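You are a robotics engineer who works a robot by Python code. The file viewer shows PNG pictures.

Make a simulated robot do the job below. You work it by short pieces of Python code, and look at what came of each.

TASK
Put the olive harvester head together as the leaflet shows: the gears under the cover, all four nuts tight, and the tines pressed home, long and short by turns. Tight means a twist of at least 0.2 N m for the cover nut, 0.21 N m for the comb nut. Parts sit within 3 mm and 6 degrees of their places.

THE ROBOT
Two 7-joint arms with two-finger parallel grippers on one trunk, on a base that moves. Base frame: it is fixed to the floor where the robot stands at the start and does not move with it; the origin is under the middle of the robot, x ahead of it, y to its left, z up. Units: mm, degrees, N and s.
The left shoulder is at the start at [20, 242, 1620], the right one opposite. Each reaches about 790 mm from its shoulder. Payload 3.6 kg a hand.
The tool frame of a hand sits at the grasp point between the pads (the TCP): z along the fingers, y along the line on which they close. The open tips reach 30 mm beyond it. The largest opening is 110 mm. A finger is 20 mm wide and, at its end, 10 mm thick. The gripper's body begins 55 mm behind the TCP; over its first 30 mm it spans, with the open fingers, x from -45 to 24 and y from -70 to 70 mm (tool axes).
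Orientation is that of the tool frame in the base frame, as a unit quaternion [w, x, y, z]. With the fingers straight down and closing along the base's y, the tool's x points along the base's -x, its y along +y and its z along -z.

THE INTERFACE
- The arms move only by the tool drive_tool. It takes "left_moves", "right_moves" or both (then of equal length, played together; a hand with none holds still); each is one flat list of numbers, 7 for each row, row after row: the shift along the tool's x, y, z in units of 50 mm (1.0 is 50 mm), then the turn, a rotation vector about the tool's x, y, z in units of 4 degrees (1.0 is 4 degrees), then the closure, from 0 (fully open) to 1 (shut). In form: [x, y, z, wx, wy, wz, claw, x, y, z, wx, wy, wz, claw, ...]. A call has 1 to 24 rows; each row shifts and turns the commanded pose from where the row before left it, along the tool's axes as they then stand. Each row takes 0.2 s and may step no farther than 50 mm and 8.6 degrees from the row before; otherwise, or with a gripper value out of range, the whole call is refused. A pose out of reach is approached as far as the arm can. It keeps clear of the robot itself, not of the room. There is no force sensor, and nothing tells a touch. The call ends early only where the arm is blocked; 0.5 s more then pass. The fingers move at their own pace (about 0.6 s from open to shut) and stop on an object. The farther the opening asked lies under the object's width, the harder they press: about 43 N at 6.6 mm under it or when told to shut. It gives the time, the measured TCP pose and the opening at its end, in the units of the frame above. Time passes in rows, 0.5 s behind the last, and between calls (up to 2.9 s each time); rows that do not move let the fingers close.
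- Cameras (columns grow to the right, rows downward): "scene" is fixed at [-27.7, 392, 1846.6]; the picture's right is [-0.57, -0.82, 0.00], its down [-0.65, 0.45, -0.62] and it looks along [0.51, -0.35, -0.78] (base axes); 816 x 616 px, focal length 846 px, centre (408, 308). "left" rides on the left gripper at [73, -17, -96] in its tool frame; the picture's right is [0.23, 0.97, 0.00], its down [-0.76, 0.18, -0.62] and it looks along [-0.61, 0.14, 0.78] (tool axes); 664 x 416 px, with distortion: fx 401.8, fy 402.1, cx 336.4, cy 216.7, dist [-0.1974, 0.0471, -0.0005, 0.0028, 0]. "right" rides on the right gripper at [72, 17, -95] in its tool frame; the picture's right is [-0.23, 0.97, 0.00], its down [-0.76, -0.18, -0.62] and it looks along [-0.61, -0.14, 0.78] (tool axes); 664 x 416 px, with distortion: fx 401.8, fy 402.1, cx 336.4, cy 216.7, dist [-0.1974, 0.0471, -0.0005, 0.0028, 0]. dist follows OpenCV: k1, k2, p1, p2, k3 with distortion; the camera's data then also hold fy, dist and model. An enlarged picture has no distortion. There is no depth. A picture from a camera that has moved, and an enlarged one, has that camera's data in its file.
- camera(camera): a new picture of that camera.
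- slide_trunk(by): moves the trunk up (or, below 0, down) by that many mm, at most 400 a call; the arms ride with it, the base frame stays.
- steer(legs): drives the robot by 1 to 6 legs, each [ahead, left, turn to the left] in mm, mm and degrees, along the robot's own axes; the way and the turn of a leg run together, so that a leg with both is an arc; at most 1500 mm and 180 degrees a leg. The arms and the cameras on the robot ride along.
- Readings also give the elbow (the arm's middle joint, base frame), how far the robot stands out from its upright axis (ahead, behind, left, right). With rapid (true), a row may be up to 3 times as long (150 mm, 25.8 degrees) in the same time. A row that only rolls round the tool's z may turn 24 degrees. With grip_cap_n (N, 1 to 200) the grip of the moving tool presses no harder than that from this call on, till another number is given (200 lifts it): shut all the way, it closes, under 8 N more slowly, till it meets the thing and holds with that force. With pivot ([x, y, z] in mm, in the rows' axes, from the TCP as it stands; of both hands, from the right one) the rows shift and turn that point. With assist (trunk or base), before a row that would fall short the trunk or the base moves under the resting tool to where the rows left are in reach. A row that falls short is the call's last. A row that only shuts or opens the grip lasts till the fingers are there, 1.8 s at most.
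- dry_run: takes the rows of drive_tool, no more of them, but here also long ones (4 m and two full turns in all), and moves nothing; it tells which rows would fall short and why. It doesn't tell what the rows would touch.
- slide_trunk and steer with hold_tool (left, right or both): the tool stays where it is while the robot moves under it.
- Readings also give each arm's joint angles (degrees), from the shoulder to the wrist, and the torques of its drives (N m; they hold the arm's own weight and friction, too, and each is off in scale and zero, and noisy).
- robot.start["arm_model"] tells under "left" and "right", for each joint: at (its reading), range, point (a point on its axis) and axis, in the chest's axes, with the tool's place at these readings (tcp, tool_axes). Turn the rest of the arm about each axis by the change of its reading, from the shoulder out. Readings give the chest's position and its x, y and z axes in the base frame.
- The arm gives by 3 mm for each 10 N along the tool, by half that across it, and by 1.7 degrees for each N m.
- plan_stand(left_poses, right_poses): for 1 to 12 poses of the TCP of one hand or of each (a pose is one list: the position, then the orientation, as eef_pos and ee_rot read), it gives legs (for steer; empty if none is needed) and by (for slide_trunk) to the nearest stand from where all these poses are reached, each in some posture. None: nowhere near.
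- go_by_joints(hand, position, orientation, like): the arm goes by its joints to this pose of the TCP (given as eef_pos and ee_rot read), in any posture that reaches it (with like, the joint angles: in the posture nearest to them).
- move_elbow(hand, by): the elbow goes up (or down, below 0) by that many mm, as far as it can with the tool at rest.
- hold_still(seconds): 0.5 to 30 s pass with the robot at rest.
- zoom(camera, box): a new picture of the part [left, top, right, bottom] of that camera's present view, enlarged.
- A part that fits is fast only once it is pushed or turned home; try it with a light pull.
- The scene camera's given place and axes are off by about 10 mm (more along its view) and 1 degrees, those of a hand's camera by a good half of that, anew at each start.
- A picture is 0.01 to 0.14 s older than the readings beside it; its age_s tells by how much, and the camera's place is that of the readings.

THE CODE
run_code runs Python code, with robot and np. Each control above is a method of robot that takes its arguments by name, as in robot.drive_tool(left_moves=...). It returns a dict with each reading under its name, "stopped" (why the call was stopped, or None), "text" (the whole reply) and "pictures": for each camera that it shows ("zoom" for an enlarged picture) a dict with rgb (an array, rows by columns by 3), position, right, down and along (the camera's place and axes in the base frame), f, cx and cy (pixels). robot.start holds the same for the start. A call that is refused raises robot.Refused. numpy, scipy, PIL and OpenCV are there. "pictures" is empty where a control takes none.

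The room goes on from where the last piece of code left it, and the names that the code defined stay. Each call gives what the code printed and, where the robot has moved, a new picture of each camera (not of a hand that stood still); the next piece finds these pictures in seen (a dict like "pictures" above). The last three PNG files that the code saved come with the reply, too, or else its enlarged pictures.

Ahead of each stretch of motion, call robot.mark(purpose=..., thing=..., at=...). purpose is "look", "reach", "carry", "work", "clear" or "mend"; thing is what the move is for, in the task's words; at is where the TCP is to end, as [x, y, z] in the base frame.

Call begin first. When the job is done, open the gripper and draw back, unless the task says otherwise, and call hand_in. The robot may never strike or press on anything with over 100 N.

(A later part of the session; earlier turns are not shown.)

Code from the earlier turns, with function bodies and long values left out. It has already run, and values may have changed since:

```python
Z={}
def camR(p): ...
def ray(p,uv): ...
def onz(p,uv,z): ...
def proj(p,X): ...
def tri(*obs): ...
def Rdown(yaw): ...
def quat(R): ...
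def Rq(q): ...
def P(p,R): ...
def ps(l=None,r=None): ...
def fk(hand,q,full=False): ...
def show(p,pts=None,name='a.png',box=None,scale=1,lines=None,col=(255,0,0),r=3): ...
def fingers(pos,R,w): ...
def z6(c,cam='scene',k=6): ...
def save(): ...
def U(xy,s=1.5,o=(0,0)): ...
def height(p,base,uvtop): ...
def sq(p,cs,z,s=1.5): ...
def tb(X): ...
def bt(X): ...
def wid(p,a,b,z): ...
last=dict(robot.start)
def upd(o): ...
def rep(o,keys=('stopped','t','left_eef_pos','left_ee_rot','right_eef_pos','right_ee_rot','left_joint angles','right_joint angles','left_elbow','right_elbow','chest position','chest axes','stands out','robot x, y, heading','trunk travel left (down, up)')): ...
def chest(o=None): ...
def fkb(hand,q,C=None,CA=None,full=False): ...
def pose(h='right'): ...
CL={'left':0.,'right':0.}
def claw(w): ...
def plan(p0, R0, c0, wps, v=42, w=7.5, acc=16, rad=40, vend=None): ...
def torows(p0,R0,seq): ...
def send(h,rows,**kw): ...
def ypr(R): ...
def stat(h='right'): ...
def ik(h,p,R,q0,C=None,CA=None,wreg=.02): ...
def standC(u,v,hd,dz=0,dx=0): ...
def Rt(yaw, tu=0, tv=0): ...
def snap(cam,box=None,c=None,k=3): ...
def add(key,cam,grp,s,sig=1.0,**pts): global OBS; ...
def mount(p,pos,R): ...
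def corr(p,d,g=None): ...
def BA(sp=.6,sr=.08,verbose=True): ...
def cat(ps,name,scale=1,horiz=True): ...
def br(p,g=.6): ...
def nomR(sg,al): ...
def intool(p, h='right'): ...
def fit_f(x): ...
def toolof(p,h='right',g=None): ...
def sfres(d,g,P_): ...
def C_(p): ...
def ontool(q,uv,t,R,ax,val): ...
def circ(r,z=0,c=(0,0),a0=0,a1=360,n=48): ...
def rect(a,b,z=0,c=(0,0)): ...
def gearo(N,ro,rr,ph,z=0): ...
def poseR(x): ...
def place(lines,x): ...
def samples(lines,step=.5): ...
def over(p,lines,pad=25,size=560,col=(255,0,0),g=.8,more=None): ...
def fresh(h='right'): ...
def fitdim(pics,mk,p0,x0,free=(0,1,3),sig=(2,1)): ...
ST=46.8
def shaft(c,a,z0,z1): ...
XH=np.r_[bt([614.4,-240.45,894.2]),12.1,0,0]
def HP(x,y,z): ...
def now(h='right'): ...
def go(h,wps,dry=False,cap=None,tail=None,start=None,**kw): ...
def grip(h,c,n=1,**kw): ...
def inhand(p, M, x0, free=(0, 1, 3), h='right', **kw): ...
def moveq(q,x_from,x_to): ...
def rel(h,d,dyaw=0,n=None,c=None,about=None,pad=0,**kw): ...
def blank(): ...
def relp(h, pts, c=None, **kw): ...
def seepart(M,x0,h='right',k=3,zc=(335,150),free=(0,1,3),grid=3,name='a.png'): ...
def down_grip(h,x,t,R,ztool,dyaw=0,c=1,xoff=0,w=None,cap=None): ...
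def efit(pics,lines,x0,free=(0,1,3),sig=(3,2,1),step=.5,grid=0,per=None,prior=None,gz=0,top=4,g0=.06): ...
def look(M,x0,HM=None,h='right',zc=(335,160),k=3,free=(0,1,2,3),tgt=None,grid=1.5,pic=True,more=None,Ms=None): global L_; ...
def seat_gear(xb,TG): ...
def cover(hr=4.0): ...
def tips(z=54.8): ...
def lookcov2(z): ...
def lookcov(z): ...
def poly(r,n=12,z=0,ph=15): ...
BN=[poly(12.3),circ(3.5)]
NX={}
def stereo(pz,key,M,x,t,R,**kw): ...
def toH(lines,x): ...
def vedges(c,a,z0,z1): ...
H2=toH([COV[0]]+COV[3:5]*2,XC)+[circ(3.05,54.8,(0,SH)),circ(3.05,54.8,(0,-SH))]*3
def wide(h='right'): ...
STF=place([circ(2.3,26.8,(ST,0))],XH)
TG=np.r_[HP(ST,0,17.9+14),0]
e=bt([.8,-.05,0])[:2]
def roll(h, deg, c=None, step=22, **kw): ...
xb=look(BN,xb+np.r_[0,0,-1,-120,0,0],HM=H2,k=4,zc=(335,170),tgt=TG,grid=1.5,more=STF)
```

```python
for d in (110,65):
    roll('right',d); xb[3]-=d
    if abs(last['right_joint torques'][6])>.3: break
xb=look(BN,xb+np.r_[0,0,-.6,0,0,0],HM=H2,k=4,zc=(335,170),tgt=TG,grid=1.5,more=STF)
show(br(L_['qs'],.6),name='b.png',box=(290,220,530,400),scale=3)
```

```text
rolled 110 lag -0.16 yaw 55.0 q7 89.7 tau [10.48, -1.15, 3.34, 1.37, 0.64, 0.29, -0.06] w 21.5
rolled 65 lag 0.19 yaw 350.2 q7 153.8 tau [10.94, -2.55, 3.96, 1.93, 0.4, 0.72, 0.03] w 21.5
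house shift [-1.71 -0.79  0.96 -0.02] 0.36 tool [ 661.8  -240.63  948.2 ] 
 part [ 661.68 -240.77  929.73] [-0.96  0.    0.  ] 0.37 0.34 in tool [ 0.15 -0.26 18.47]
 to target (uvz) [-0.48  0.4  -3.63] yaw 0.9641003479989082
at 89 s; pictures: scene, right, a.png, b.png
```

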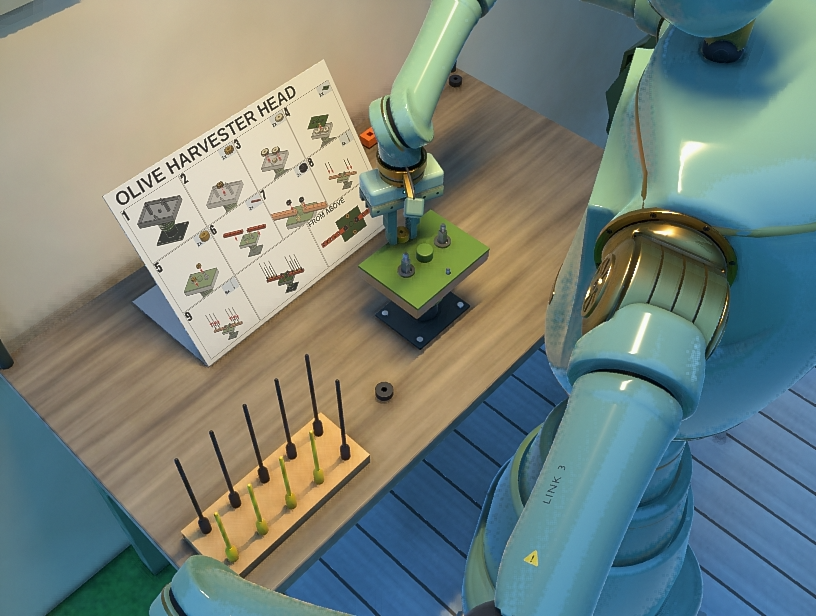

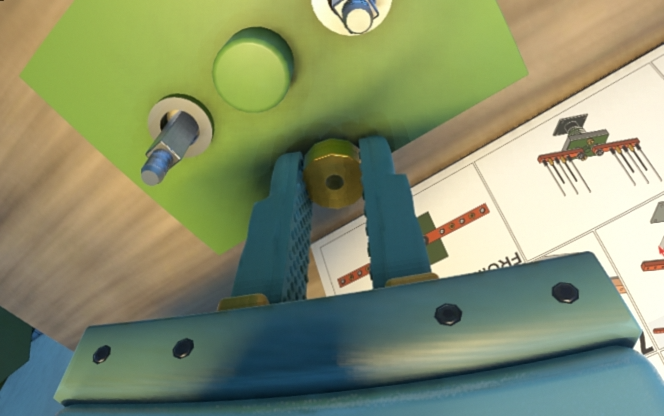

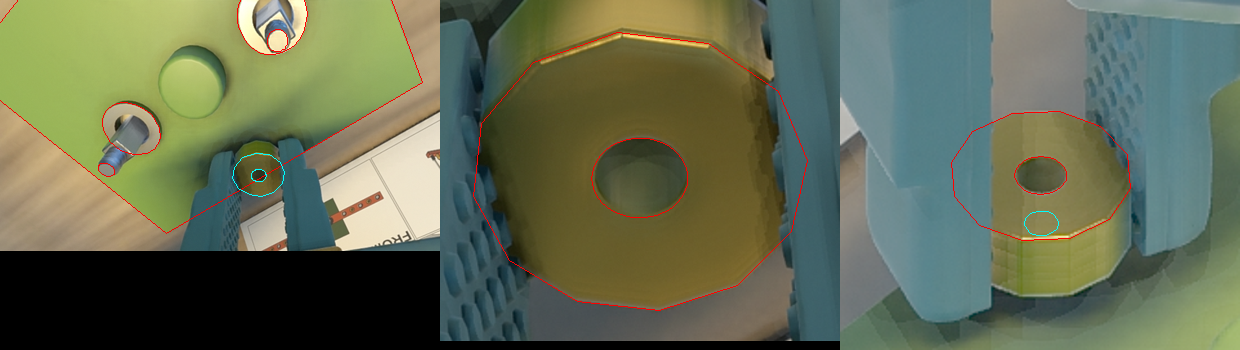

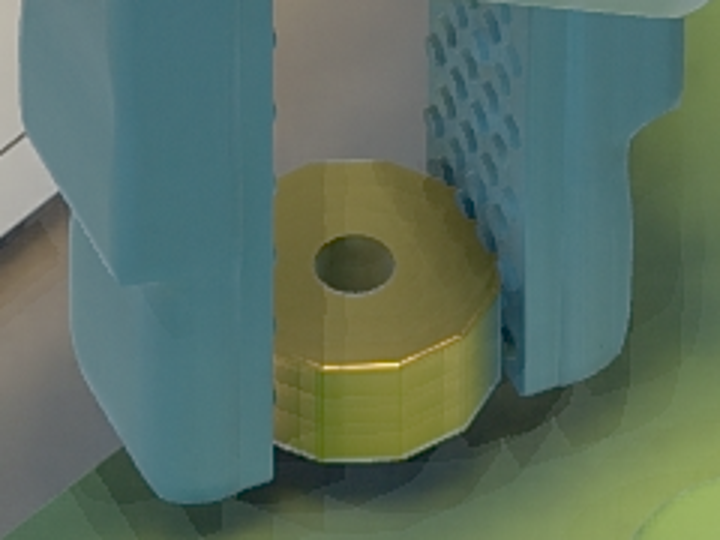

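```python
def rewind(h,deg,w_open,dz=0,dxy=(0,0),c=1):
    p0,R0=now(h); s_=R0.T@np.r_[dxy,dz]/50; n=int(np.ceil(deg/23.5))
    rows=[[0,0,0,0,0,0,claw(w_open)]]+([[*map(float,s_),0,0,0,claw(w_open)]] if np.abs(s_).max()>0 else [])+[[0,0,0,0,0,-deg/n/4,claw(w_open)]]*n+[[0,0,0,0,0,0,claw(w_open)],[0,0,0,0,0,0,c]]
    o=send(h,rows); print('rewound: q7',last[h+'_joint angles'][6],'w',last[h+'_grip_width'],'pos',tb(now(h)[0]),'tau',last[h+'_joint torques']); return o
relp('right',[(0,0,2)])
print(robot.dry_run(right_moves=[0,0,0,0,0,-315/4/4,claw(33)]*4)['text'].split('\n')[0])
rewind('right',315,33)
for d in (115,100,100):
    roll('right',d,step=23.5); xb[3]-=d
    if abs(last['right_joint torques'][6])>.3: break
xb=look(BN,xb+np.r_[0,0,-1.2,0,0,0],HM=H2,k=4,zc=(335,175),tgt=TG,grid=1.5,more=STF)
```

```text
moved [ 0.04 -0.03  0.04] asked [0. 0. 2.] tau [12.78, -1.87, 5.18, 2.42, 0.67, 0.52, -0.01] w 21.5
every row is in reach
rewound: q7 -157.9 w 21.5 pos [ 660.79 -241.01  948.07] tau [13.03, -1.82, 5.49, 2.84, 0.66, 0.29, -0.05]
rolled 115 lag 0.27 yaw 190.2 q7 -44.1 tau [13.04, -2.4, 5.49, 3.25, 0.68, 0.42, -0.02] w 21.3
rolled 100 lag -0.08 yaw 90.1 q7 54.9 tau [12.49, -1.03, 5.28, 1.87, 0.67, -0.05, 0.03] w 21.3
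rolled 100 lag 0.03 yaw 350.1 q7 153.8 tau [14.24, -2.05, 6.01, 2.73, 0.6, 0.29, 0.01] w 21.3
house shift [ 0.03 -0.92  1.   -0.02] 0.36 tool [ 661.06 -240.3   946.36] 
 part [ 660.93 -240.23  929.69] [-317.18    0.      0.  ] 0.37 0.34 in tool [ 0.17 -0.03 16.67]
 to target (uvz) [ 0.27 -0.14 -3.59] yaw 317.17817513000574
at 98 s; pictures: scene, a.png
```

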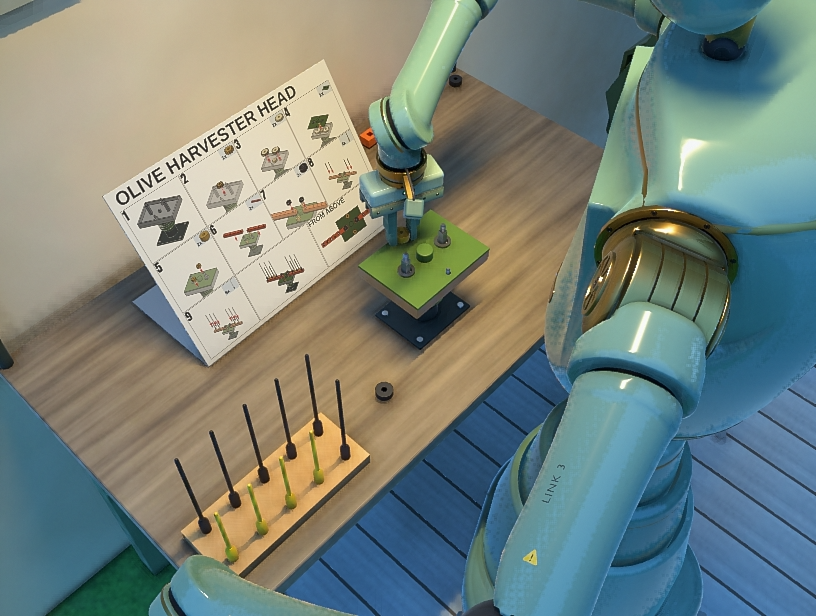

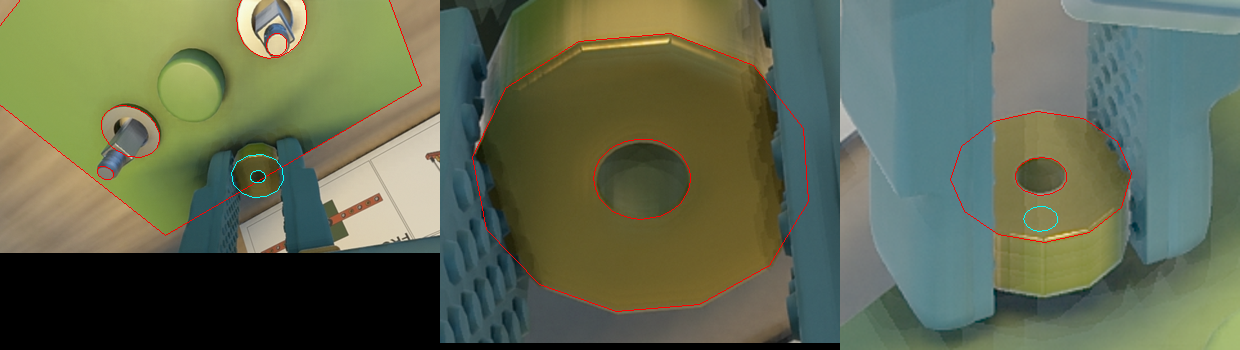

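```python
def rewind(h,deg,w_open,dz=0,dxy=(0,0),c=1,cap=None):
    p0,R0=now(h); s_=R0.T@np.r_[dxy,dz]/50; n=int(np.ceil(deg/23.5))
    rows=[[0,0,0,0,0,0,claw(w_open)]]+([[*map(float,s_),0,0,0,claw(w_open)]] if np.abs(s_).max()>0 else [])+[[0,0,0,0,0,-deg/n/4,claw(w_open)]]*n+[[0,0,0,0,0,0,claw(w_open)],[0,0,0,0,0,0,c]]
    o=send(h,rows,**({'grip_cap_n':cap} if cap else {})); print('rewound: q7',last[h+'_joint angles'][6],'w',last[h+'_grip_width'],'pos',tb(now(h)[0]),'tau',last[h+'_joint torques']); return o
def nutz(c,M=BN,z0=929):
    ps_=snap('scene',c=proj(C_(Z['s3']),np.r_[c[:2],z0]),k=6); q=C_(ps_)
    r=max((efit([q],M,np.r_[c[:2],z0+dz,a],free=(2,3),sig=(2,1),step=.3,g0=.03) for a in (0,15) for dz in (-1.5,0,1.5)),key=lambda r:r[1]); print('nut top z',r[0][2].round(2),'phase',(r[0][3]%30).round(1),round(r[1],2)); return r[0],q
rewind('right',315,33,cap=25)
for d in (160,155):
    roll('right',d,step=23.5)
    if abs(last['right_joint torques'][6])>.3: break
xn,q=nutz(TG,z0=928); over(q,place(BN,xn),size=400,pad=60,g=.6).save('a.png')
```

```text
rewound: q7 -158.4 w 21.4 pos [ 660.78 -240.98  947.67] tau [13.4, -2.44, 6.01, 3.14, 0.75, 0.25, -0.06]
rolled 160 lag -0.21 yaw 144.7 q7 0.4 tau [12.74, -1.04, 5.26, 1.77, 0.39, 0.12, 0.02] w 21.4
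rolled 155 lag 0.06 yaw 349.8 q7 153.9 tau [14.03, -2.5, 5.68, 2.3, 0.76, 0.15, 0.03] w 21.4
nut top z 928.65 phase 25.9 0.5
at 107 s; pictures: scene, a.png
```

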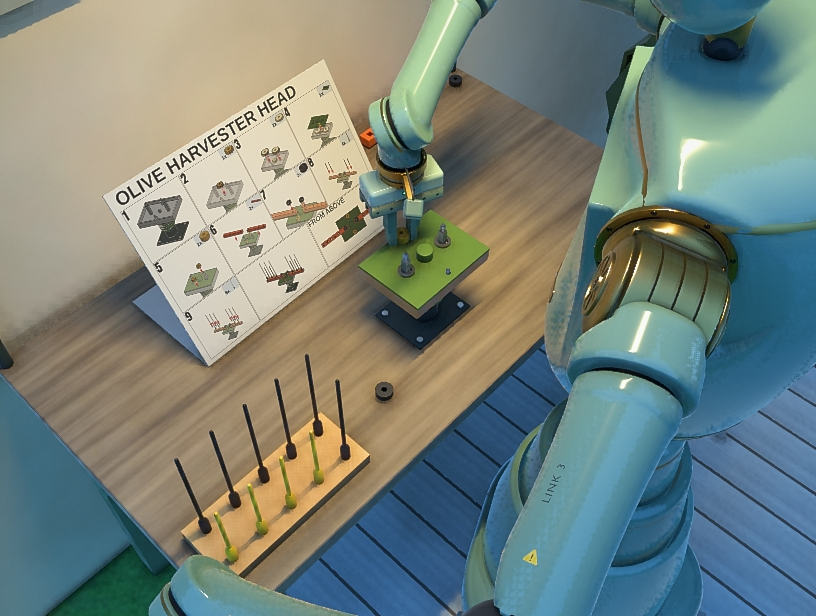

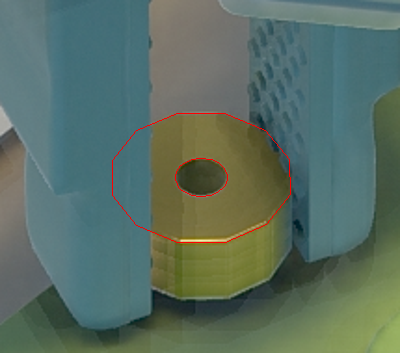

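```python
for i in range(3):
    rewind('right',315,33,cap=25)
    for d in (160,155):
        roll('right',d,step=23.5)
        if abs(last['right_joint torques'][6])>.2: break
    xn,q=nutz(TG,z0=xn[2]-.9)
    if abs(last['right_joint torques'][6])>.2: break
over(q,place(BN,xn),size=400,pad=60,g=.6).save('a.png')
```

```text
rewound: q7 -158.4 w 21.4 pos [ 661.41 -240.46  945.93] tau [14.02, -1.96, 6.62, 3.13, 0.37, 0.37, -0.05]
rolled 160 lag -0.01 yaw 144.8 q7 0.5 tau [14.36, -0.48, 5.65, 1.97, 0.39, -0.18, 0.02] w 21.4
rolled 155 lag 0.08 yaw 349.9 q7 153.6 tau [15.48, -2.37, 6.6, 2.72, 0.74, 0.18, 0.02] w 21.4
nut top z 927.77 phase 11.9 0.51
rewound: q7 -158.3 w 21.4 pos [ 661.52 -241.59  948.2 ] tau [13.03, -1.87, 5.36, 3.24, 0.54, 0.27, 0.0]
rolled 160 lag -0.3 yaw 144.7 q7 0.5 tau [12.83, -1.06, 5.21, 2.28, 0.53, 0.08, 0.07] w 21.5
rolled 155 lag 0.12 yaw 349.8 q7 154.2 tau [14.0, -0.27, 5.33, 0.99, 0.33, -0.34, 0.07] w 22.8
nut top z 927.2 phase 21.2 0.51
rewound: q7 -158.5 w 22.8 pos [ 660.95 -240.41  946.74] tau [13.65, -1.93, 5.89, 3.71, 0.56, 0.32, 0.01]
rolled 160 lag 0.06 yaw 145.1 q7 0.1 tau [13.43, -0.79, 4.69, 1.4, 0.6, -0.29, 0.2] w 22.0
rolled 155 lag -0.17 yaw 349.9 q7 153.6 tau [15.15, -0.08, 5.84, 0.72, 0.13, -0.29, 0.11] w 22.9
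nut top z 927.19 phase 17.8 0.52
at 132 s; pictures: scene, a.png
```

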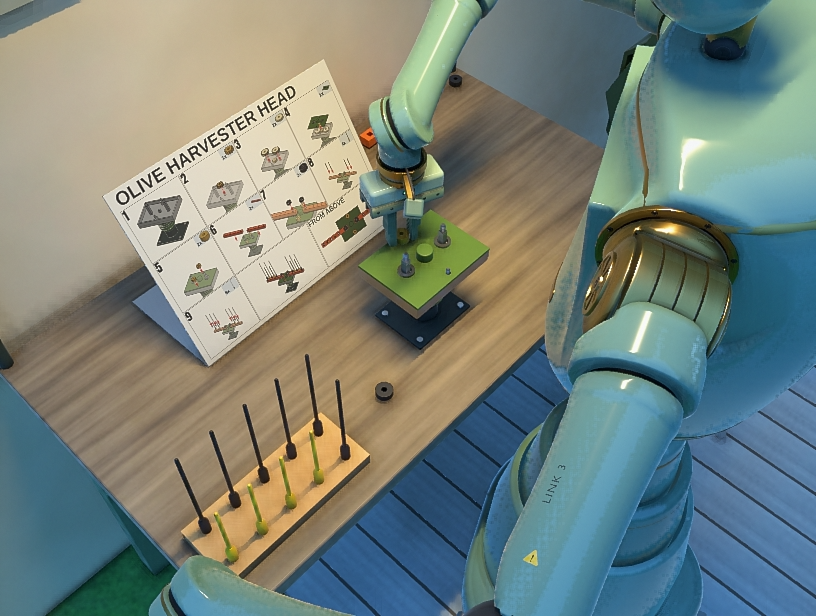

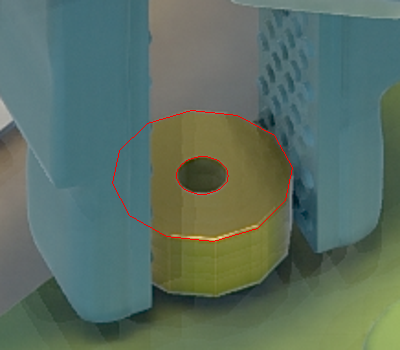

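```python
rewind('right',65,33,cap=200)
for d in (6,6,6):
    roll('right',d)
    if last['right_joint torques'][6]>.4: break
xn,q=nutz(TG,z0=xn[2]); blank()
```

```text
rewound: q7 89.2 w 21.3 pos [ 659.16 -242.15  946.74] tau [14.79, -2.0, 6.3, 1.14, 0.04, 0.22, 0.07]
rolled 6 lag 0.61 yaw 49.8 q7 94.5 tau [15.63, -2.3, 7.25, 1.13, 0.18, 0.71, 0.4] w 21.3
rolled 6 lag -0.01 yaw 43.8 q7 100.4 tau [15.96, -1.28, 7.37, 0.4, 0.11, 0.28, 0.41] w 21.3
nut top z 927.29 phase 9.1 0.16
at 135 s; pictures: scene, right, a.png
```

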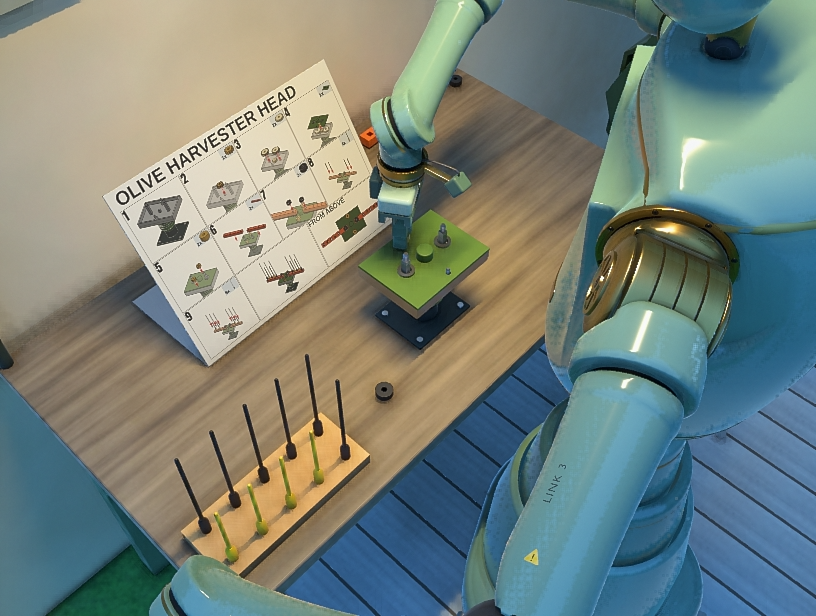

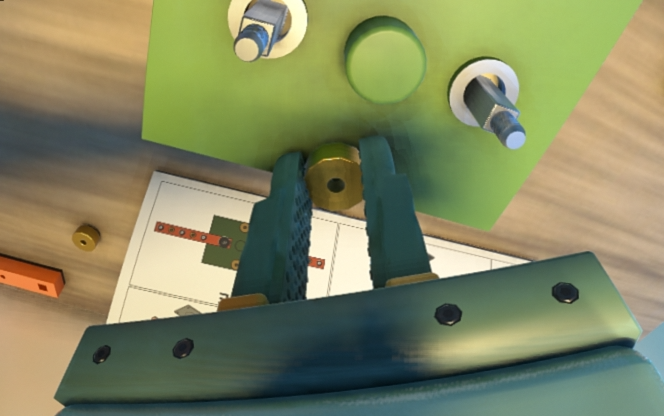

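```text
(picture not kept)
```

```python
ph=snap('right'); qh=C_(ph); qs=C_(Z['s3'])
def edgeplane(q,a,b):
    o,d1=ray(q,a); _,d2=ray(q,b); n=np.cross(d1,d2); return o,n/np.linalg.norm(n)
o,n=edgeplane(qh,(155,171),(107,322))
for uv in ((395,220),(360,140),(325,60)):
    a,d=ray(qs,uv); print('leaflet edge',tb(a+d*((o-a)@n)/(d@n)))
ps_=snap('scene',box=[340,60,500,260]); t,R=fresh()
show(C_(ps_),lines=[t+circ(r,z)*[1,1,1] for r,z in ((36,110),(50,190),(50,220))],name='a.png')
```

```text
leaflet edge [ 786.74 -354.75  783.28]
leaflet edge [ 865.24 -353.96  918.12]
leaflet edge [ 936.44 -353.25 1040.43]
at 135 s; pictures: a.png
```

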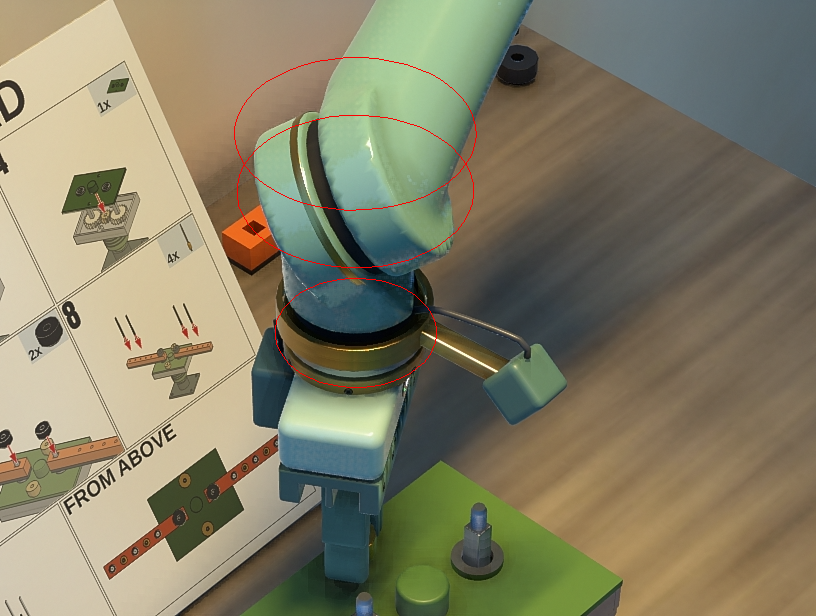

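```python
robot.mark(purpose='clear',thing='brass cover nut 1',at=list(HP(ST,0,105)))
grip('right',claw(36))
p,R=now(); n=NX['b1']; RN=Rdown(101); nb=tb(n[:3])
W=[(np.r_[p[:2],1002],None,None),(bt([760,-440,985]),Rdown(85),None),(bt([nb[0]-5,nb[1]-10,900]),RN,claw(44)),([n[0],n[1],835],None,None)]
robot.mark(purpose='reach',thing='brass cover nut 2',at=[n[0],n[1],811])
if go('right',W,dry=True):
    go('right',W,vend=9,rad=30); x,t,R,pz=seepart(BN,n,k=4); xs2=stereo(pz,'comb6',BN,x,t,R,g0=.03)
xn,q=nutz(TG,z0=927.2); over(q,place(BN,xn),size=500,pad=60,g=.6).save('b.png')
```

```text
width 36.4 t 135.9
15 rows: every row is in reach
right t 139.4 pos [ 950.9 -227.   833. ] uvz [ 882.92 -419.74  833.  ] yaw,tilt [100.87  -0.04  -0.32] w 43.3 
  q [67.5, 37.7, -95.1, 56.5, 103.1, -71.8, -23.0] tau [16.36, 1.86, 4.64, 0.19, -0.18, 0.05, 0.02]
  cam-derived [ 952.94 -227.12  833.97] [100.85  -0.22  -0.29] err [ 2.06 -1.49 -1.03]
part [ 952.86 -226.44  793.97   32.59    0.      0.  ] 0.38 in tool [-0.88 -0.2  40.  ] yaw rel -68.26250201789414
stereo (array([ 952.73, -225.91,  792.94,   32.37,    0.  ,    0.  ]), np.float64(0.5185497523033045)) in tool [-1.44 -0.17 41.02]
nut top z 927.2 phase 7.5 0.74
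at 139 s; pictures: scene, right, a.png, b.png
```

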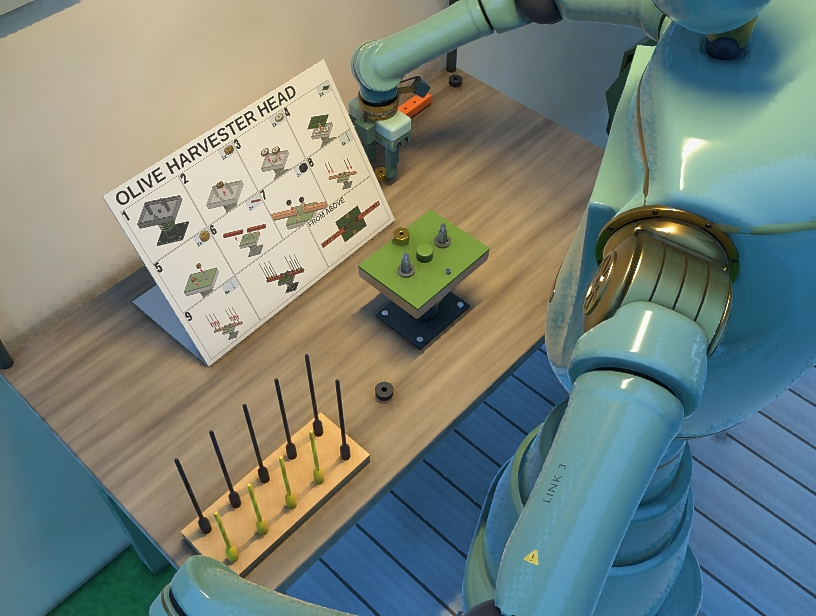

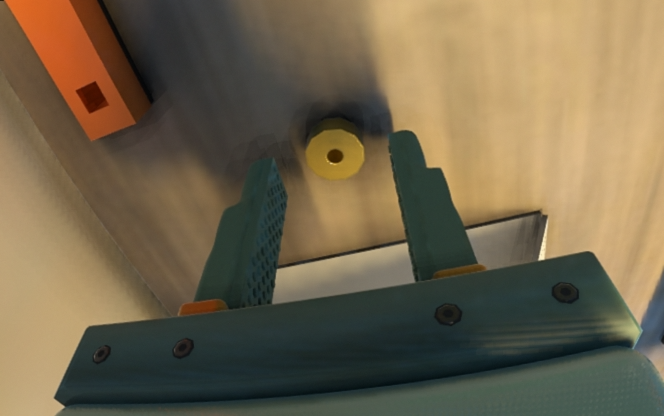

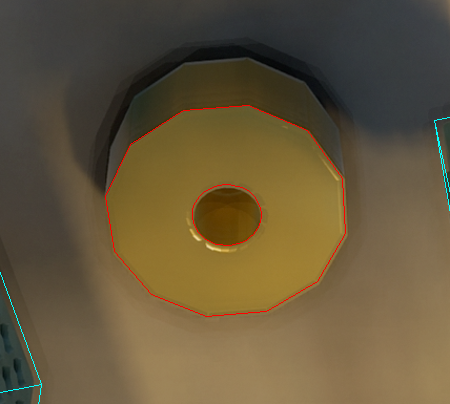

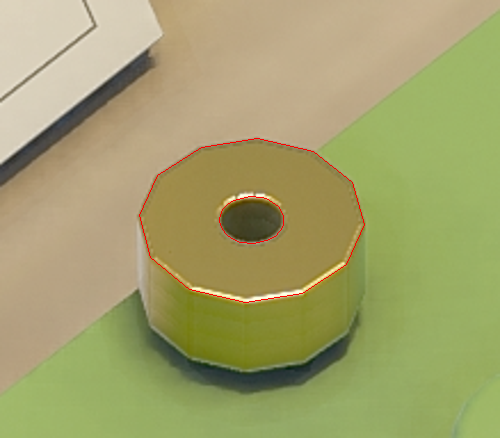

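```python
Z['wall1']=snap('right',box=[0,0,330,340]); Z['wall0']=snap('right')
w=down_grip('right',xs2,t,R,18.8,0,w=38)
pz=snap('right',c=(335,178),k=4); xi,sc_,q=max((inhand(pz,BN,[0,0,-18.8,a],grid=1.5,step=.3,g0=.03) for a in (-10,0,10)),key=lambda r:r[1]); print(xi,sc_); over(q,place(BN,xi),size=300,pad=90).save('b.png')
def go(h,wps,dry=False,cap=None,tail=None,start=None,rapid=False,**kw):
    p0,R0=start or now(h); seq=plan(p0,R0,CL[h],wps,**kw); rows=torows(p0,R0,seq)+(tail or [])
    if dry:
        if len(rows)>24:
            idx=np.unique(np.round(np.linspace(0,len(seq)-1,24)).astype(int)); rows=torows(p0,R0,[seq[i] for i in idx])
        t=robot.dry_run(**{h+'_moves':sum(rows,[])})['text'].split('\n')[0]; print(len(seq),'rows:',t); return 'every row' in t
    k2={}
    if cap: k2['grip_cap_n']=cap
    if rapid: k2['rapid']=True
    o=send(h,rows,**k2); stat(h); t,R=fresh(h); print('  cam-derived',t,ypr(R),'err',t-wps[-1][0]); return o
Rg=Rdown(300); tgt=HP(-ST,0,26.8+6+14-xi[2])-Rg@[-xi[0],xi[1],0]; p,R0=now()
W=[(p+bt([-3,-8,60]),None,None),(bt([770,-445,975]),Rdown(135),None),(bt([650,-340,1000]),Rdown(225),None),(tgt+[0,0,42],Rg,None),(tgt,None,None)]
robot.mark(purpose='carry',thing='brass cover nut 2',at=list(HP(-ST,0,50)))
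if 20<w<24 and go('right',W,dry=True,w=14,v=36):
    go('right',W,vend=7,rad=30,w=14,v=36,rapid=True); TG=np.r_[HP(-ST,0,33),0]; p,R=now(); STN=place([circ(2.3,26.8,(-ST,0))],XH)
    xb=look(BN,np.r_[p+R@[-xi[0],xi[1],-xi[2]],300+xi[3],0,0],HM=H2,k=4,zc=(335,170),tgt=TG,grid=2.5,more=STN)
```

```text
right t 140.9 pos [ 951.2 -224.1  810.9] uvz [ 883.82 -416.97  810.9 ] yaw,tilt [101.28  -0.29  -0.38] w 21.4 
  q [64.9, 34.5, -94.2, 50.5, 102.7, -69.5, -27.1] tau [16.62, 1.99, 4.19, -0.15, -0.14, -0.04, -0.02]
[ -0.12  -0.4  -18.8   -7.92   0.     0.  ] 0.3817711557995262
21 rows: every row is in reach
right t 146.0 pos [ 605.2 -114.5  962.6] uvz [ 568.17 -237.83  962.6 ] yaw,tilt [-60.41   0.15   0.17] w 21.4 
  q [73.1, 23.5, -96.6, 119.6, 98.8, -105.0, -132.2] tau [12.37, -1.46, 6.33, 2.05, -0.11, 0.05, -0.07]
  cam-derived [ 606.05 -113.78  960.8 ] [-60.36   0.06   0.24] err [0.44 3.38 1.  ]
house shift [ 0.08  0.93 -0.69 -0.08] 0.28 tool [ 568.87 -238.26  961.49] 
 part [ 568.52 -238.13  942.78] [291.89   0.     0.  ] 0.35 0.3 in tool [ 0.16 -0.34 18.71]
 to target (uvz) [ -0.92  -2.4  -15.58] yaw -291.8913387377231
at 146 s; pictures: scene, right, b.png, a.png
```

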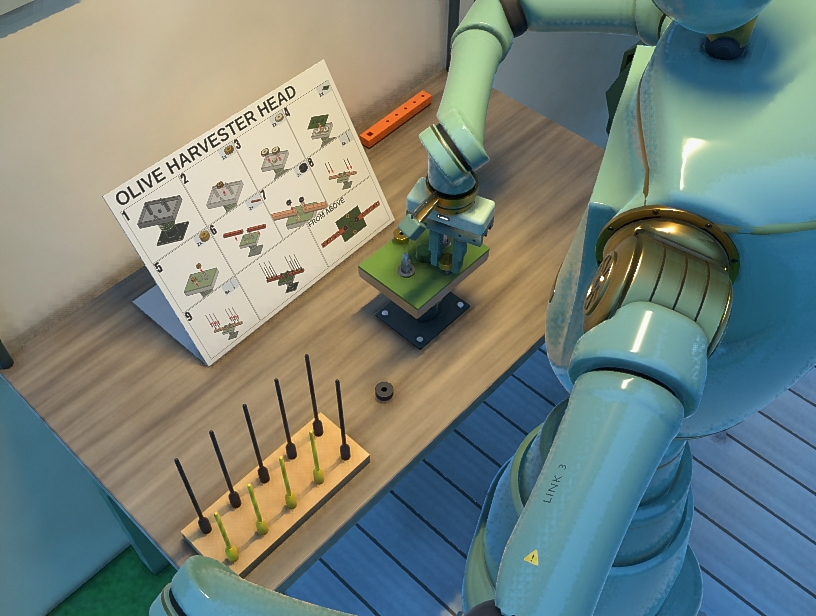

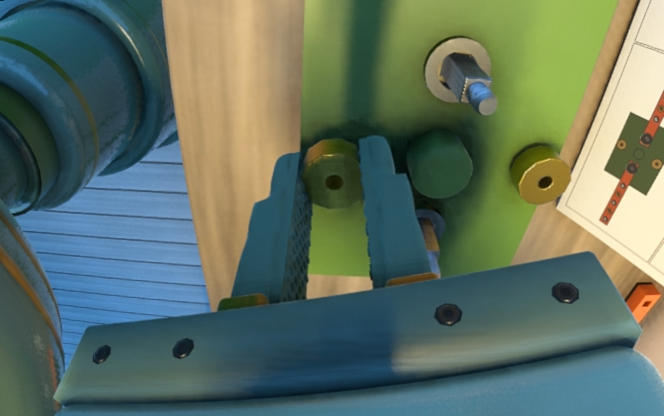

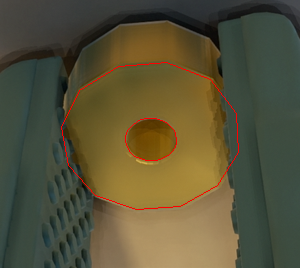

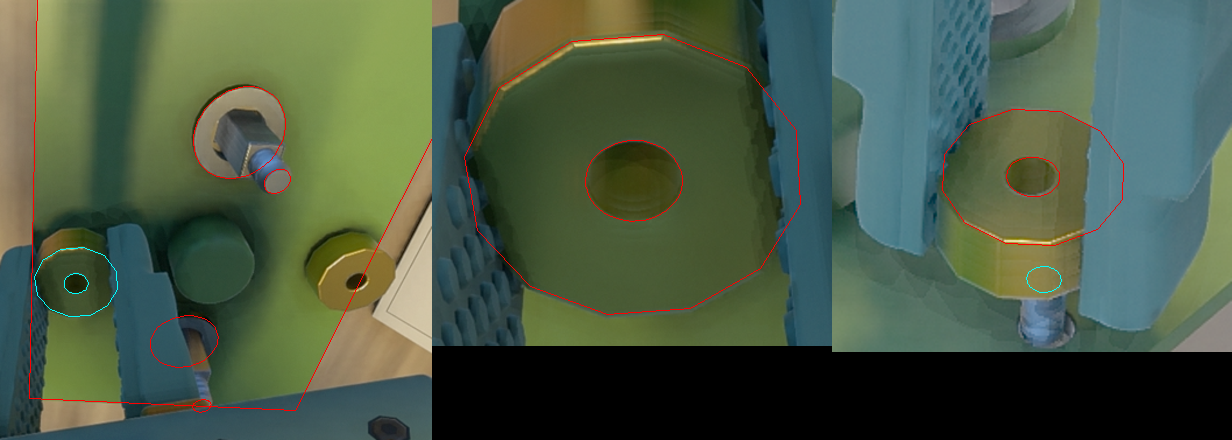

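```python
def lk(d,**kw): return look(BN,xb+np.r_[d,0,0,0],HM=H2,k=4,zc=(335,170),tgt=TG,grid=1.5,more=STN,**kw)
e=(TG[:2]-xb[:2])*.82
relp('right',[(*e*.6,-1.5),(*e,-3),(*e,-4.5)]); xb=lk(np.r_[e,-4.5])
e=TG[:2]-xb[:2]
if np.linalg.norm(e)<1.5:
    e*=.6; dz=931.5-xb[2]-2.5
    relp('right',[(*e,dz*.15),(*e,dz*.4),(*e,dz*.7),(*e,dz)]); xb=lk(np.r_[e,dz+2.5])
```

```text
moved [-0.96 -2.97 -4.09] asked [-0.76 -1.97 -4.5 ] tau [12.38, -1.42, 5.81, 2.65, -0.2, -0.03, 0.01] w 21.4
house shift [-0.28 -0.28  0.35 -0.11] 0.25 tool [ 568.32 -239.99  957.36] 
 part [ 567.81 -238.61  940.29] [291.59   0.     0.  ] 0.33 0.3 in tool [ 1.42 -0.14 17.07]
 to target (uvz) [ -0.21  -1.92 -13.09] yaw -291.5855284291209
at 147 s; pictures: scene, right, a.png
```

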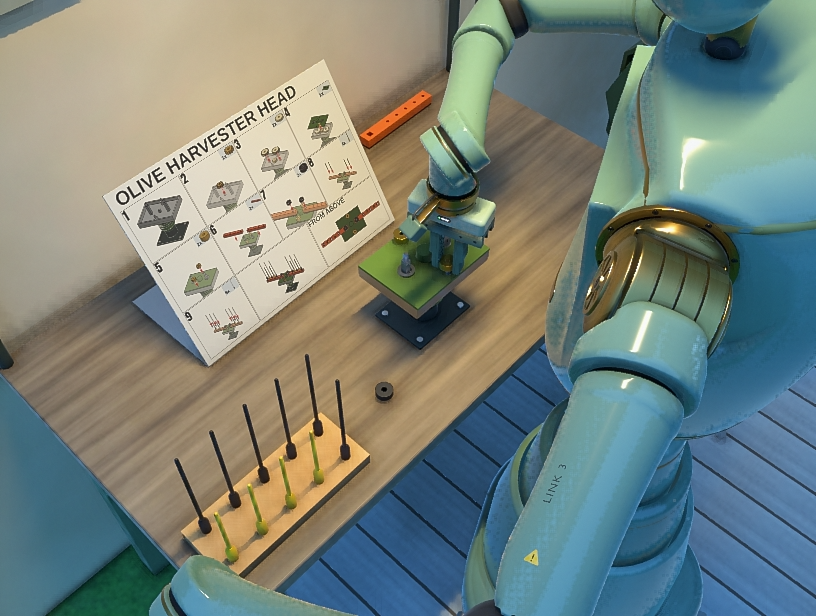

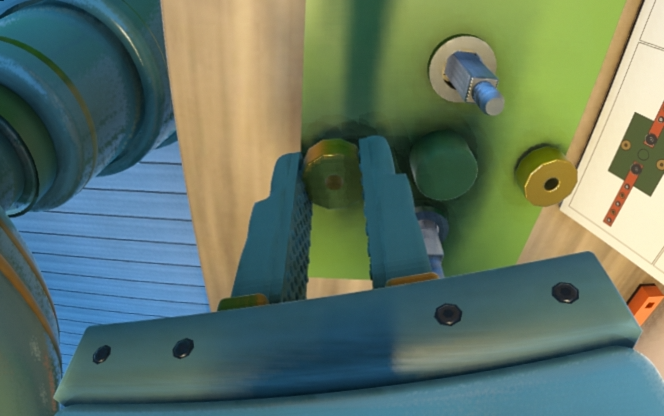

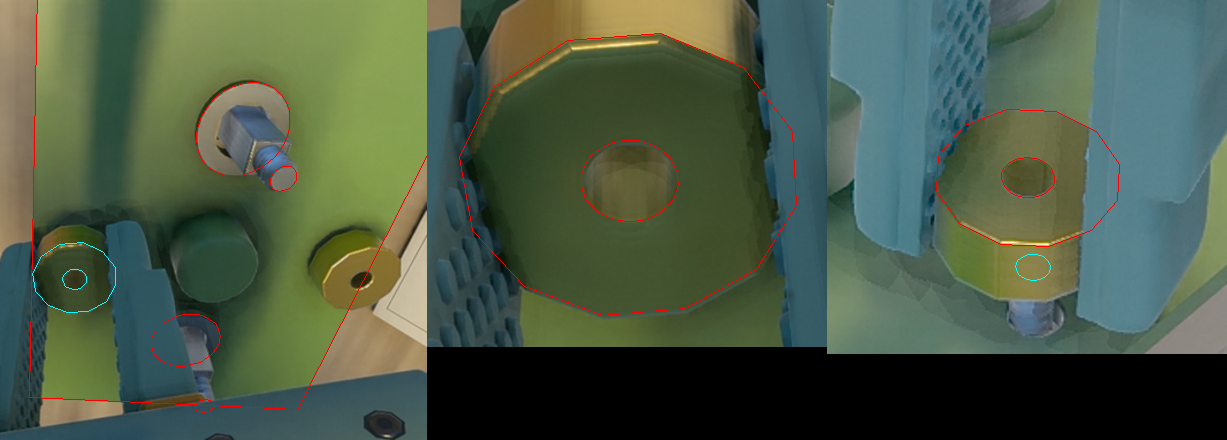

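```python
N1=[poly(12.3,z=33,ph=15+7.5-12.1)+[ST,0,0],circ(3.5,33,(ST,0))]
H3=H2+N1*2
def locate(h='right',HM=None,pw=None):
    pw=pw or wide(h)
    xh,s1=efit([C_(pw)],HM or H3,XH,free=(0,1,2,3),grid=2.5,gz=2,step=1.2,sig=(1.5,.8),prior=np.array([1.5,1.5,1.5,.25,1,1]),top=8,g0=.04)
    t,R=toolof(pw,h); Rr=poseR(XH)@poseR(xh).T
    return xh,s1,Rr@(t-xh[:3])+XH[:3],Rr@R,moveq(C_(pw),xh,XH)
def look2(M,pt,yrel,tgt,HM=None,h='right',more=None,sh=.4):
    global L_
    xh,s1,t,R,qw=locate(h,HM); Xh=t+R@pt; x0=np.r_[Xh,ypr(R)[0]+yrel,0,0]
    qs=C_(snap('scene',c=proj(C_(Z['s3']),Xh),k=6)); xs,s2=efit([qs],M,x0,free=(0,1),grid=2,sig=(3,2,1),step=.3,g0=.03)
    d=xs[:3]-qs['position']; d/=np.linalg.norm(d); Mm=np.eye(3)-np.outer(d,d); wS=1/.15**2 if s2>.3 else 0
    X=np.linalg.solve(np.eye(3)/sh**2+Mm*wS,Xh/sh**2+Mm@xs[:3]*wS); x=np.r_[X,x0[3:]]
    print('shift',(xh-XH)[:4],round(s1,2),'hand',tb(Xh),'scene',tb(xs[:3]),round(s2,2),'fused',tb(X),'to target',tb(tgt[:3]-X))
    L_=dict(qw=qw,qs=qs,t=t,R=R,x=x,xh=xh)
    cat([over(qw,place(HM or H3,XH),size=560,more=place(M,x)),over(qs,place(M,xs),pad=60,size=360,g=.5,more=more)],'a.png'); return x
PTN=np.array([.16,-.34,18.7]); xb=look2(BN,PTN,-8,TG,more=STN)
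```

```text
shift [-0.31 -0.3   0.24 -0.14] 0.37 hand [ 568.04 -239.88  938.78] scene [ 568.72 -239.59  938.78] 0.48 fused [ 568.58 -239.56  938.86] to target [ -0.98  -0.97 -11.66]
at 147 s; pictures: a.png
```

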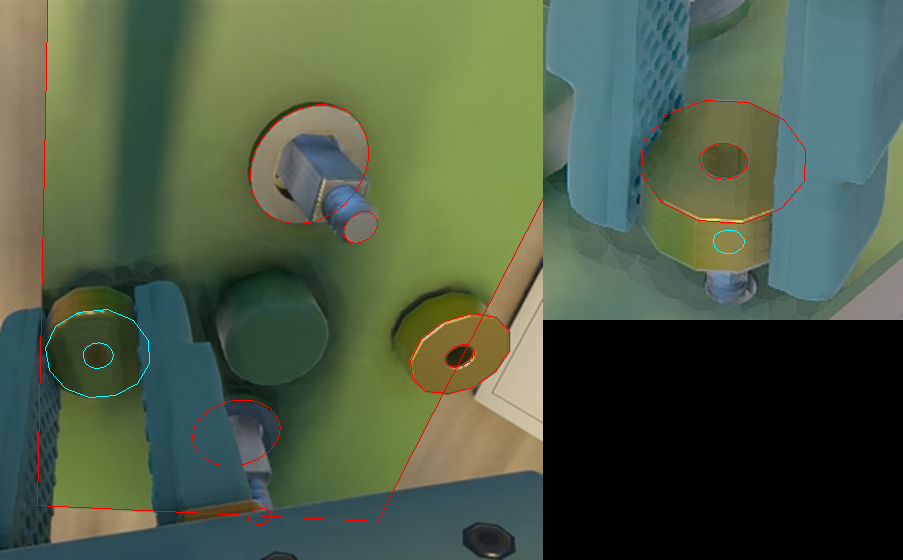

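```python
e=bt([-.65,-.75,0])[:2]
relp('right',[(*e,-1),(*e,-3.5),(*e,-6.5),(*e,-9.5)]); xb=look2(BN,PTN,-8,TG,more=STN)
```

```text
moved [-0.74 -1.58 -9.23] asked [-0.65 -0.75 -9.5 ] tau [10.41, -2.75, 5.27, 2.61, -0.09, 0.66, -0.01] w 21.4
shift [-0.88 -0.09 -0.16 -0.08] 0.34 hand [ 567.76 -241.73  929.82] scene [ 568.12 -241.21  929.82] 0.43 fused [ 568.12 -241.32  929.74] to target [-0.52  0.79 -2.54]
at 148 s; pictures: scene, right, a.png
```

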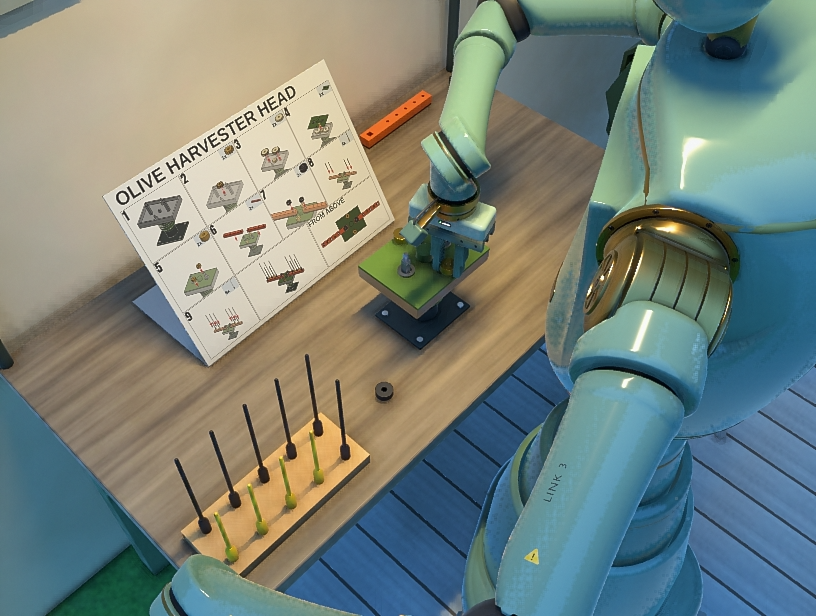

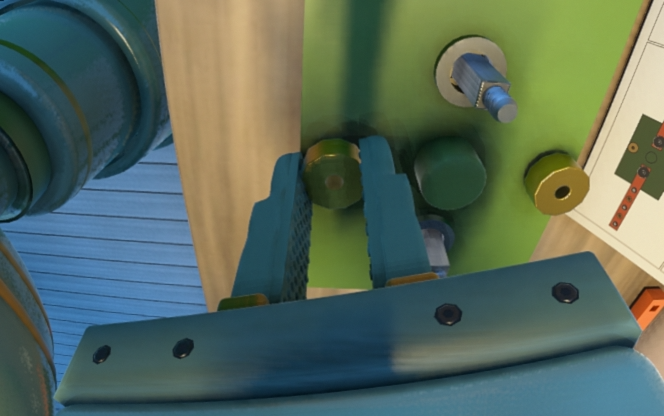

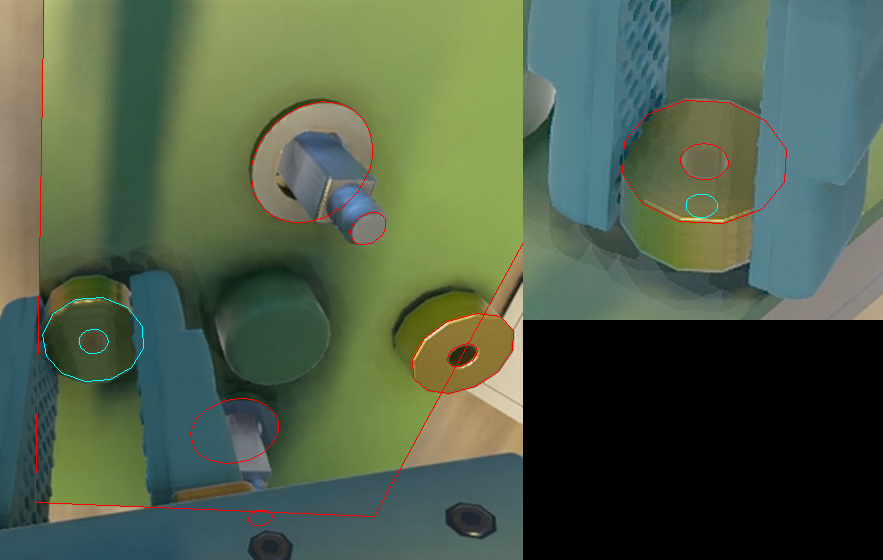

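```python
robot.mark(purpose='work',thing='brass cover nut 2',at=list(HP(-ST,0,51.5)))
xn,q=nutz(TG,z0=930.5)
p0,R0=now(); s_=R0.T@np.r_[bt([-.3,.4,0])[:2],-1.5]/50
print(robot.dry_run(right_moves=[0,0,0,0,0,295/4/4,1]*4)['text'].split('\n')[0])
o=send('right',[[*map(float,s_),0,0,0,1]]+[[0,0,0,0,0,295/13/4,1]]*13); stat()
xn,q=nutz(TG,z0=xn[2]-.8); over(q,place(BN,xn),size=400,pad=60,g=.6).save('a.png')
```

```text
nut top z 930.8 phase 0.2 0.43
every row is in reach
right t 151.3 pos [ 605.3 -118.5  947.2] uvz [ 567.44 -241.76  947.2 ] yaw,tilt [4.7  0.47 0.04] w 21.4 
  q [80.6, 21.8, -106.6, 118.9, 95.7, -93.3, 160.8] tau [11.3, -3.8, 5.37, 2.52, -0.05, 0.88, 0.02]
nut top z 930.11 phase 29.9 0.42
at 151 s; pictures: scene, right, a.png
```

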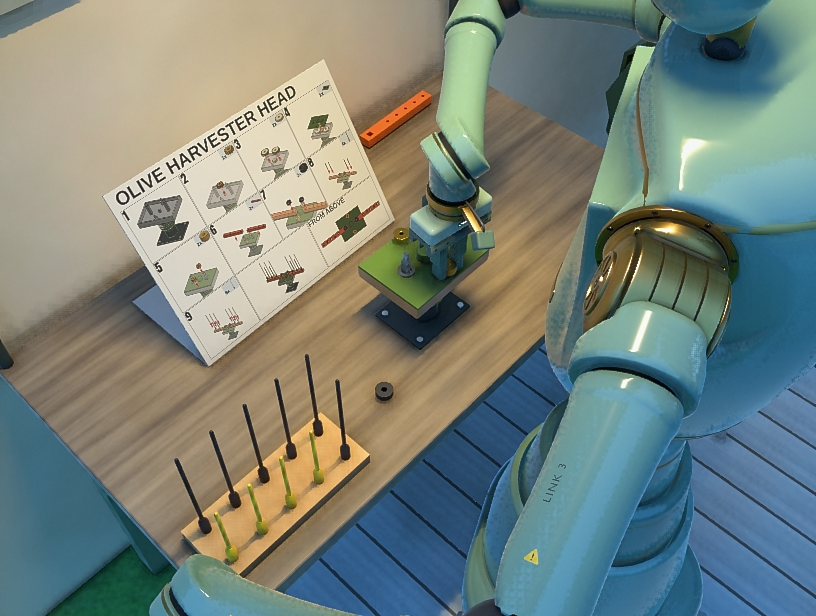

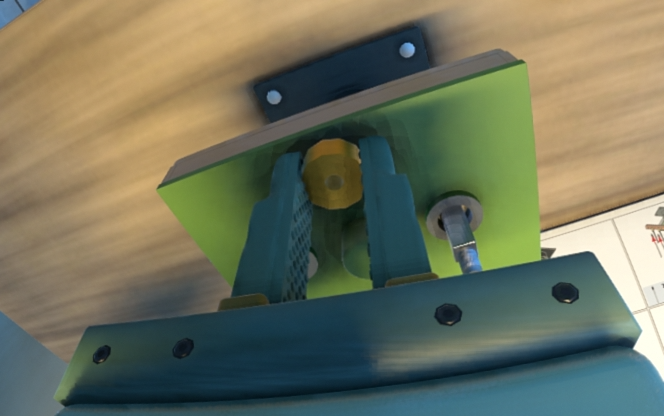

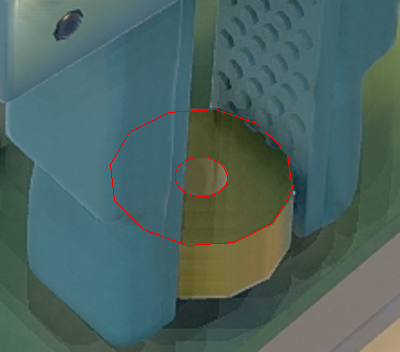

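```python
def tau7(h='right'): return last[h+'_joint torques'][6]
def run_down(TG,M,z,zseat,pitch,w_open,h='right',target=.36,maxs=7,first_dz=0):
    for i in range(maxs):
        rewind(h,315,w_open,dz=first_dz if i==0 else 0); left=315; togo=(z-zseat)/pitch*360-70
        while left>1:
            d=min(left,max(togo,23)) if tau7(h)<.1 else min(left,12)
            if left-d<12 and togo>left: d=left
            roll(h,d,step=23.5); left-=d; togo-=d
            if tau7(h)>=target: print('TIGHT',tau7(h)); return True
            if abs(last[h+'_grip_width']-W0)>.7: print('pads slipping'); return False
        z=nutz(TG,M,z0=z-pitch*315/360)[0][2]
    return False
W0=21.4; ok=run_down(TG,BN,xn[2],927.3,1.0,33,first_dz=.5)
xn,q=nutz(TG,z0=927.2); over(q,place(BN,xn),size=400,pad=60,g=.6).save('a.png')
```

```text
rewound: q7 -153.2 w 21.4 pos [ 566.8 -240.5  946.2] tau [12.44, -2.38, 6.16, 2.67, -0.1, 0.08, -0.04]
rolled 315 lag 0.05 yaw 4.9 q7 160.7 tau [14.56, -1.53, 6.71, 3.32, 0.06, -0.09, -0.02] w 21.4
nut top z 929.24 phase 13.3 0.4
rewound: q7 -153.2 w 21.4 pos [ 566.37 -240.21  946.57] tau [11.15, -2.16, 5.11, 3.11, 0.37, 0.3, -0.07]
rolled 315 lag -0.23 yaw 4.8 q7 160.6 tau [14.85, -1.77, 7.65, 2.19, -0.41, -0.19, -0.04] w 21.4
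nut top z 928.38 phase 26.3 0.4
rewound: q7 -152.6 w 21.4 pos [ 565.89 -240.92  947.66] tau [10.1, -1.53, 4.44, 2.34, 0.12, 0.25, -0.04]
rolled 315 lag 0.34 yaw 4.9 q7 160.8 tau [11.23, -2.03, 5.04, 2.37, 0.2, 0.71, 0.02] w 21.4
nut top z 927.5 phase 12.4 0.4
rewound: q7 -153.0 w 21.2 pos [ 566.66 -241.5   946.79] tau [12.67, -1.66, 5.89, 3.6, 0.21, 0.1, -0.01]
rolled 23 lag -0.1 yaw 296.6 q7 -129.9 tau [12.73, -2.39, 5.45, 3.25, 0.23, 0.08, 0.02] w 21.1
rolled 23 lag -0.05 yaw 273.5 q7 -106.9 tau [12.07, -2.36, 4.86, 3.07, 0.22, 0.04, 0.0] w 21.1
rolled 23 lag 0.2 yaw 250.7 q7 -84.0 tau [10.41, -2.55, 4.75, 4.01, 0.55, 0.57, 0.03] w 21.1
rolled 23 lag -0.11 yaw 227.6 q7 -61.0 tau [11.1, -2.84, 5.55, 4.26, 0.64, 0.65, 0.01] w 21.1
rolled 23 lag 0.2 yaw 204.8 q7 -38.0 tau [10.72, -2.78, 5.7, 3.93, 0.7, 0.6, -0.02] w 21.1
rolled 23 lag 0.01 yaw 181.8 q7 -15.2 tau [11.59, -2.41, 5.42, 4.37, 0.58, 0.72, 0.02] w 21.1
rolled 23 lag -0.07 yaw 158.8 q7 7.4 tau [12.5, -2.89, 5.87, 3.64, 0.29, 0.53, 0.03] w 21.1
rolled 23 lag 0.07 yaw 135.8 q7 30.4 tau [11.6, -2.96, 6.42, 3.13, 0.34, 0.59, -0.03] w 21.1
rolled 23 lag 0.14 yaw 113.0 q7 53.2 tau [11.5, -2.87, 5.74, 3.33, 0.17, 0.83, 0.14] w 21.1
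rolled 12 lag -0.09 yaw 100.9 q7 65.1 tau [12.62, -3.45, 6.13, 3.27, 0.39, 0.77, 0.12] w 21.1
rolled 12 lag 0.03 yaw 88.9 q7 77.1 tau [12.15, -2.27, 5.08, 2.82, 0.28, 0.39, 0.18] w 21.1
rolled 12 lag 0.15 yaw 77.1 q7 88.8 tau [12.3, -2.86, 6.04, 3.62, 0.57, 0.8, 0.2] w 21.5
rolled 12 lag 0.29 yaw 65.3 q7 100.5 tau [12.8, -2.3, 5.66, 2.8, 0.5, 0.34, 0.26] w 21.1
rolled 12 lag -0.21 yaw 53.1 q7 112.7 tau [12.13, -2.72, 6.38, 3.15, 0.3, 0.65, 0.28] w 21.2
rolled 12 lag 0.26 yaw 41.4 q7 124.4 tau [11.6, -2.45, 6.5, 3.4, 0.4, 0.88, 0.3] w 21.2
rolled 12 lag 0.19 yaw 29.6 q7 136.3 tau [12.56, -3.06, 6.01, 2.97, 0.51, 0.73, 0.32] w 21.2
rolled 12 lag -0.08 yaw 17.5 q7 148.3 tau [12.78, -1.87, 5.99, 2.57, 0.45, 0.37, 0.34] w 21.2
rolled 12 lag -0.14 yaw 5.4 q7 160.0 tau [12.56, -1.46, 5.77, 2.63, 0.5, 0.5, 0.37] w 21.2
TIGHT 0.37
nut top z 926.82 phase 25.1 0.37
at 190 s; pictures: scene, a.png
```

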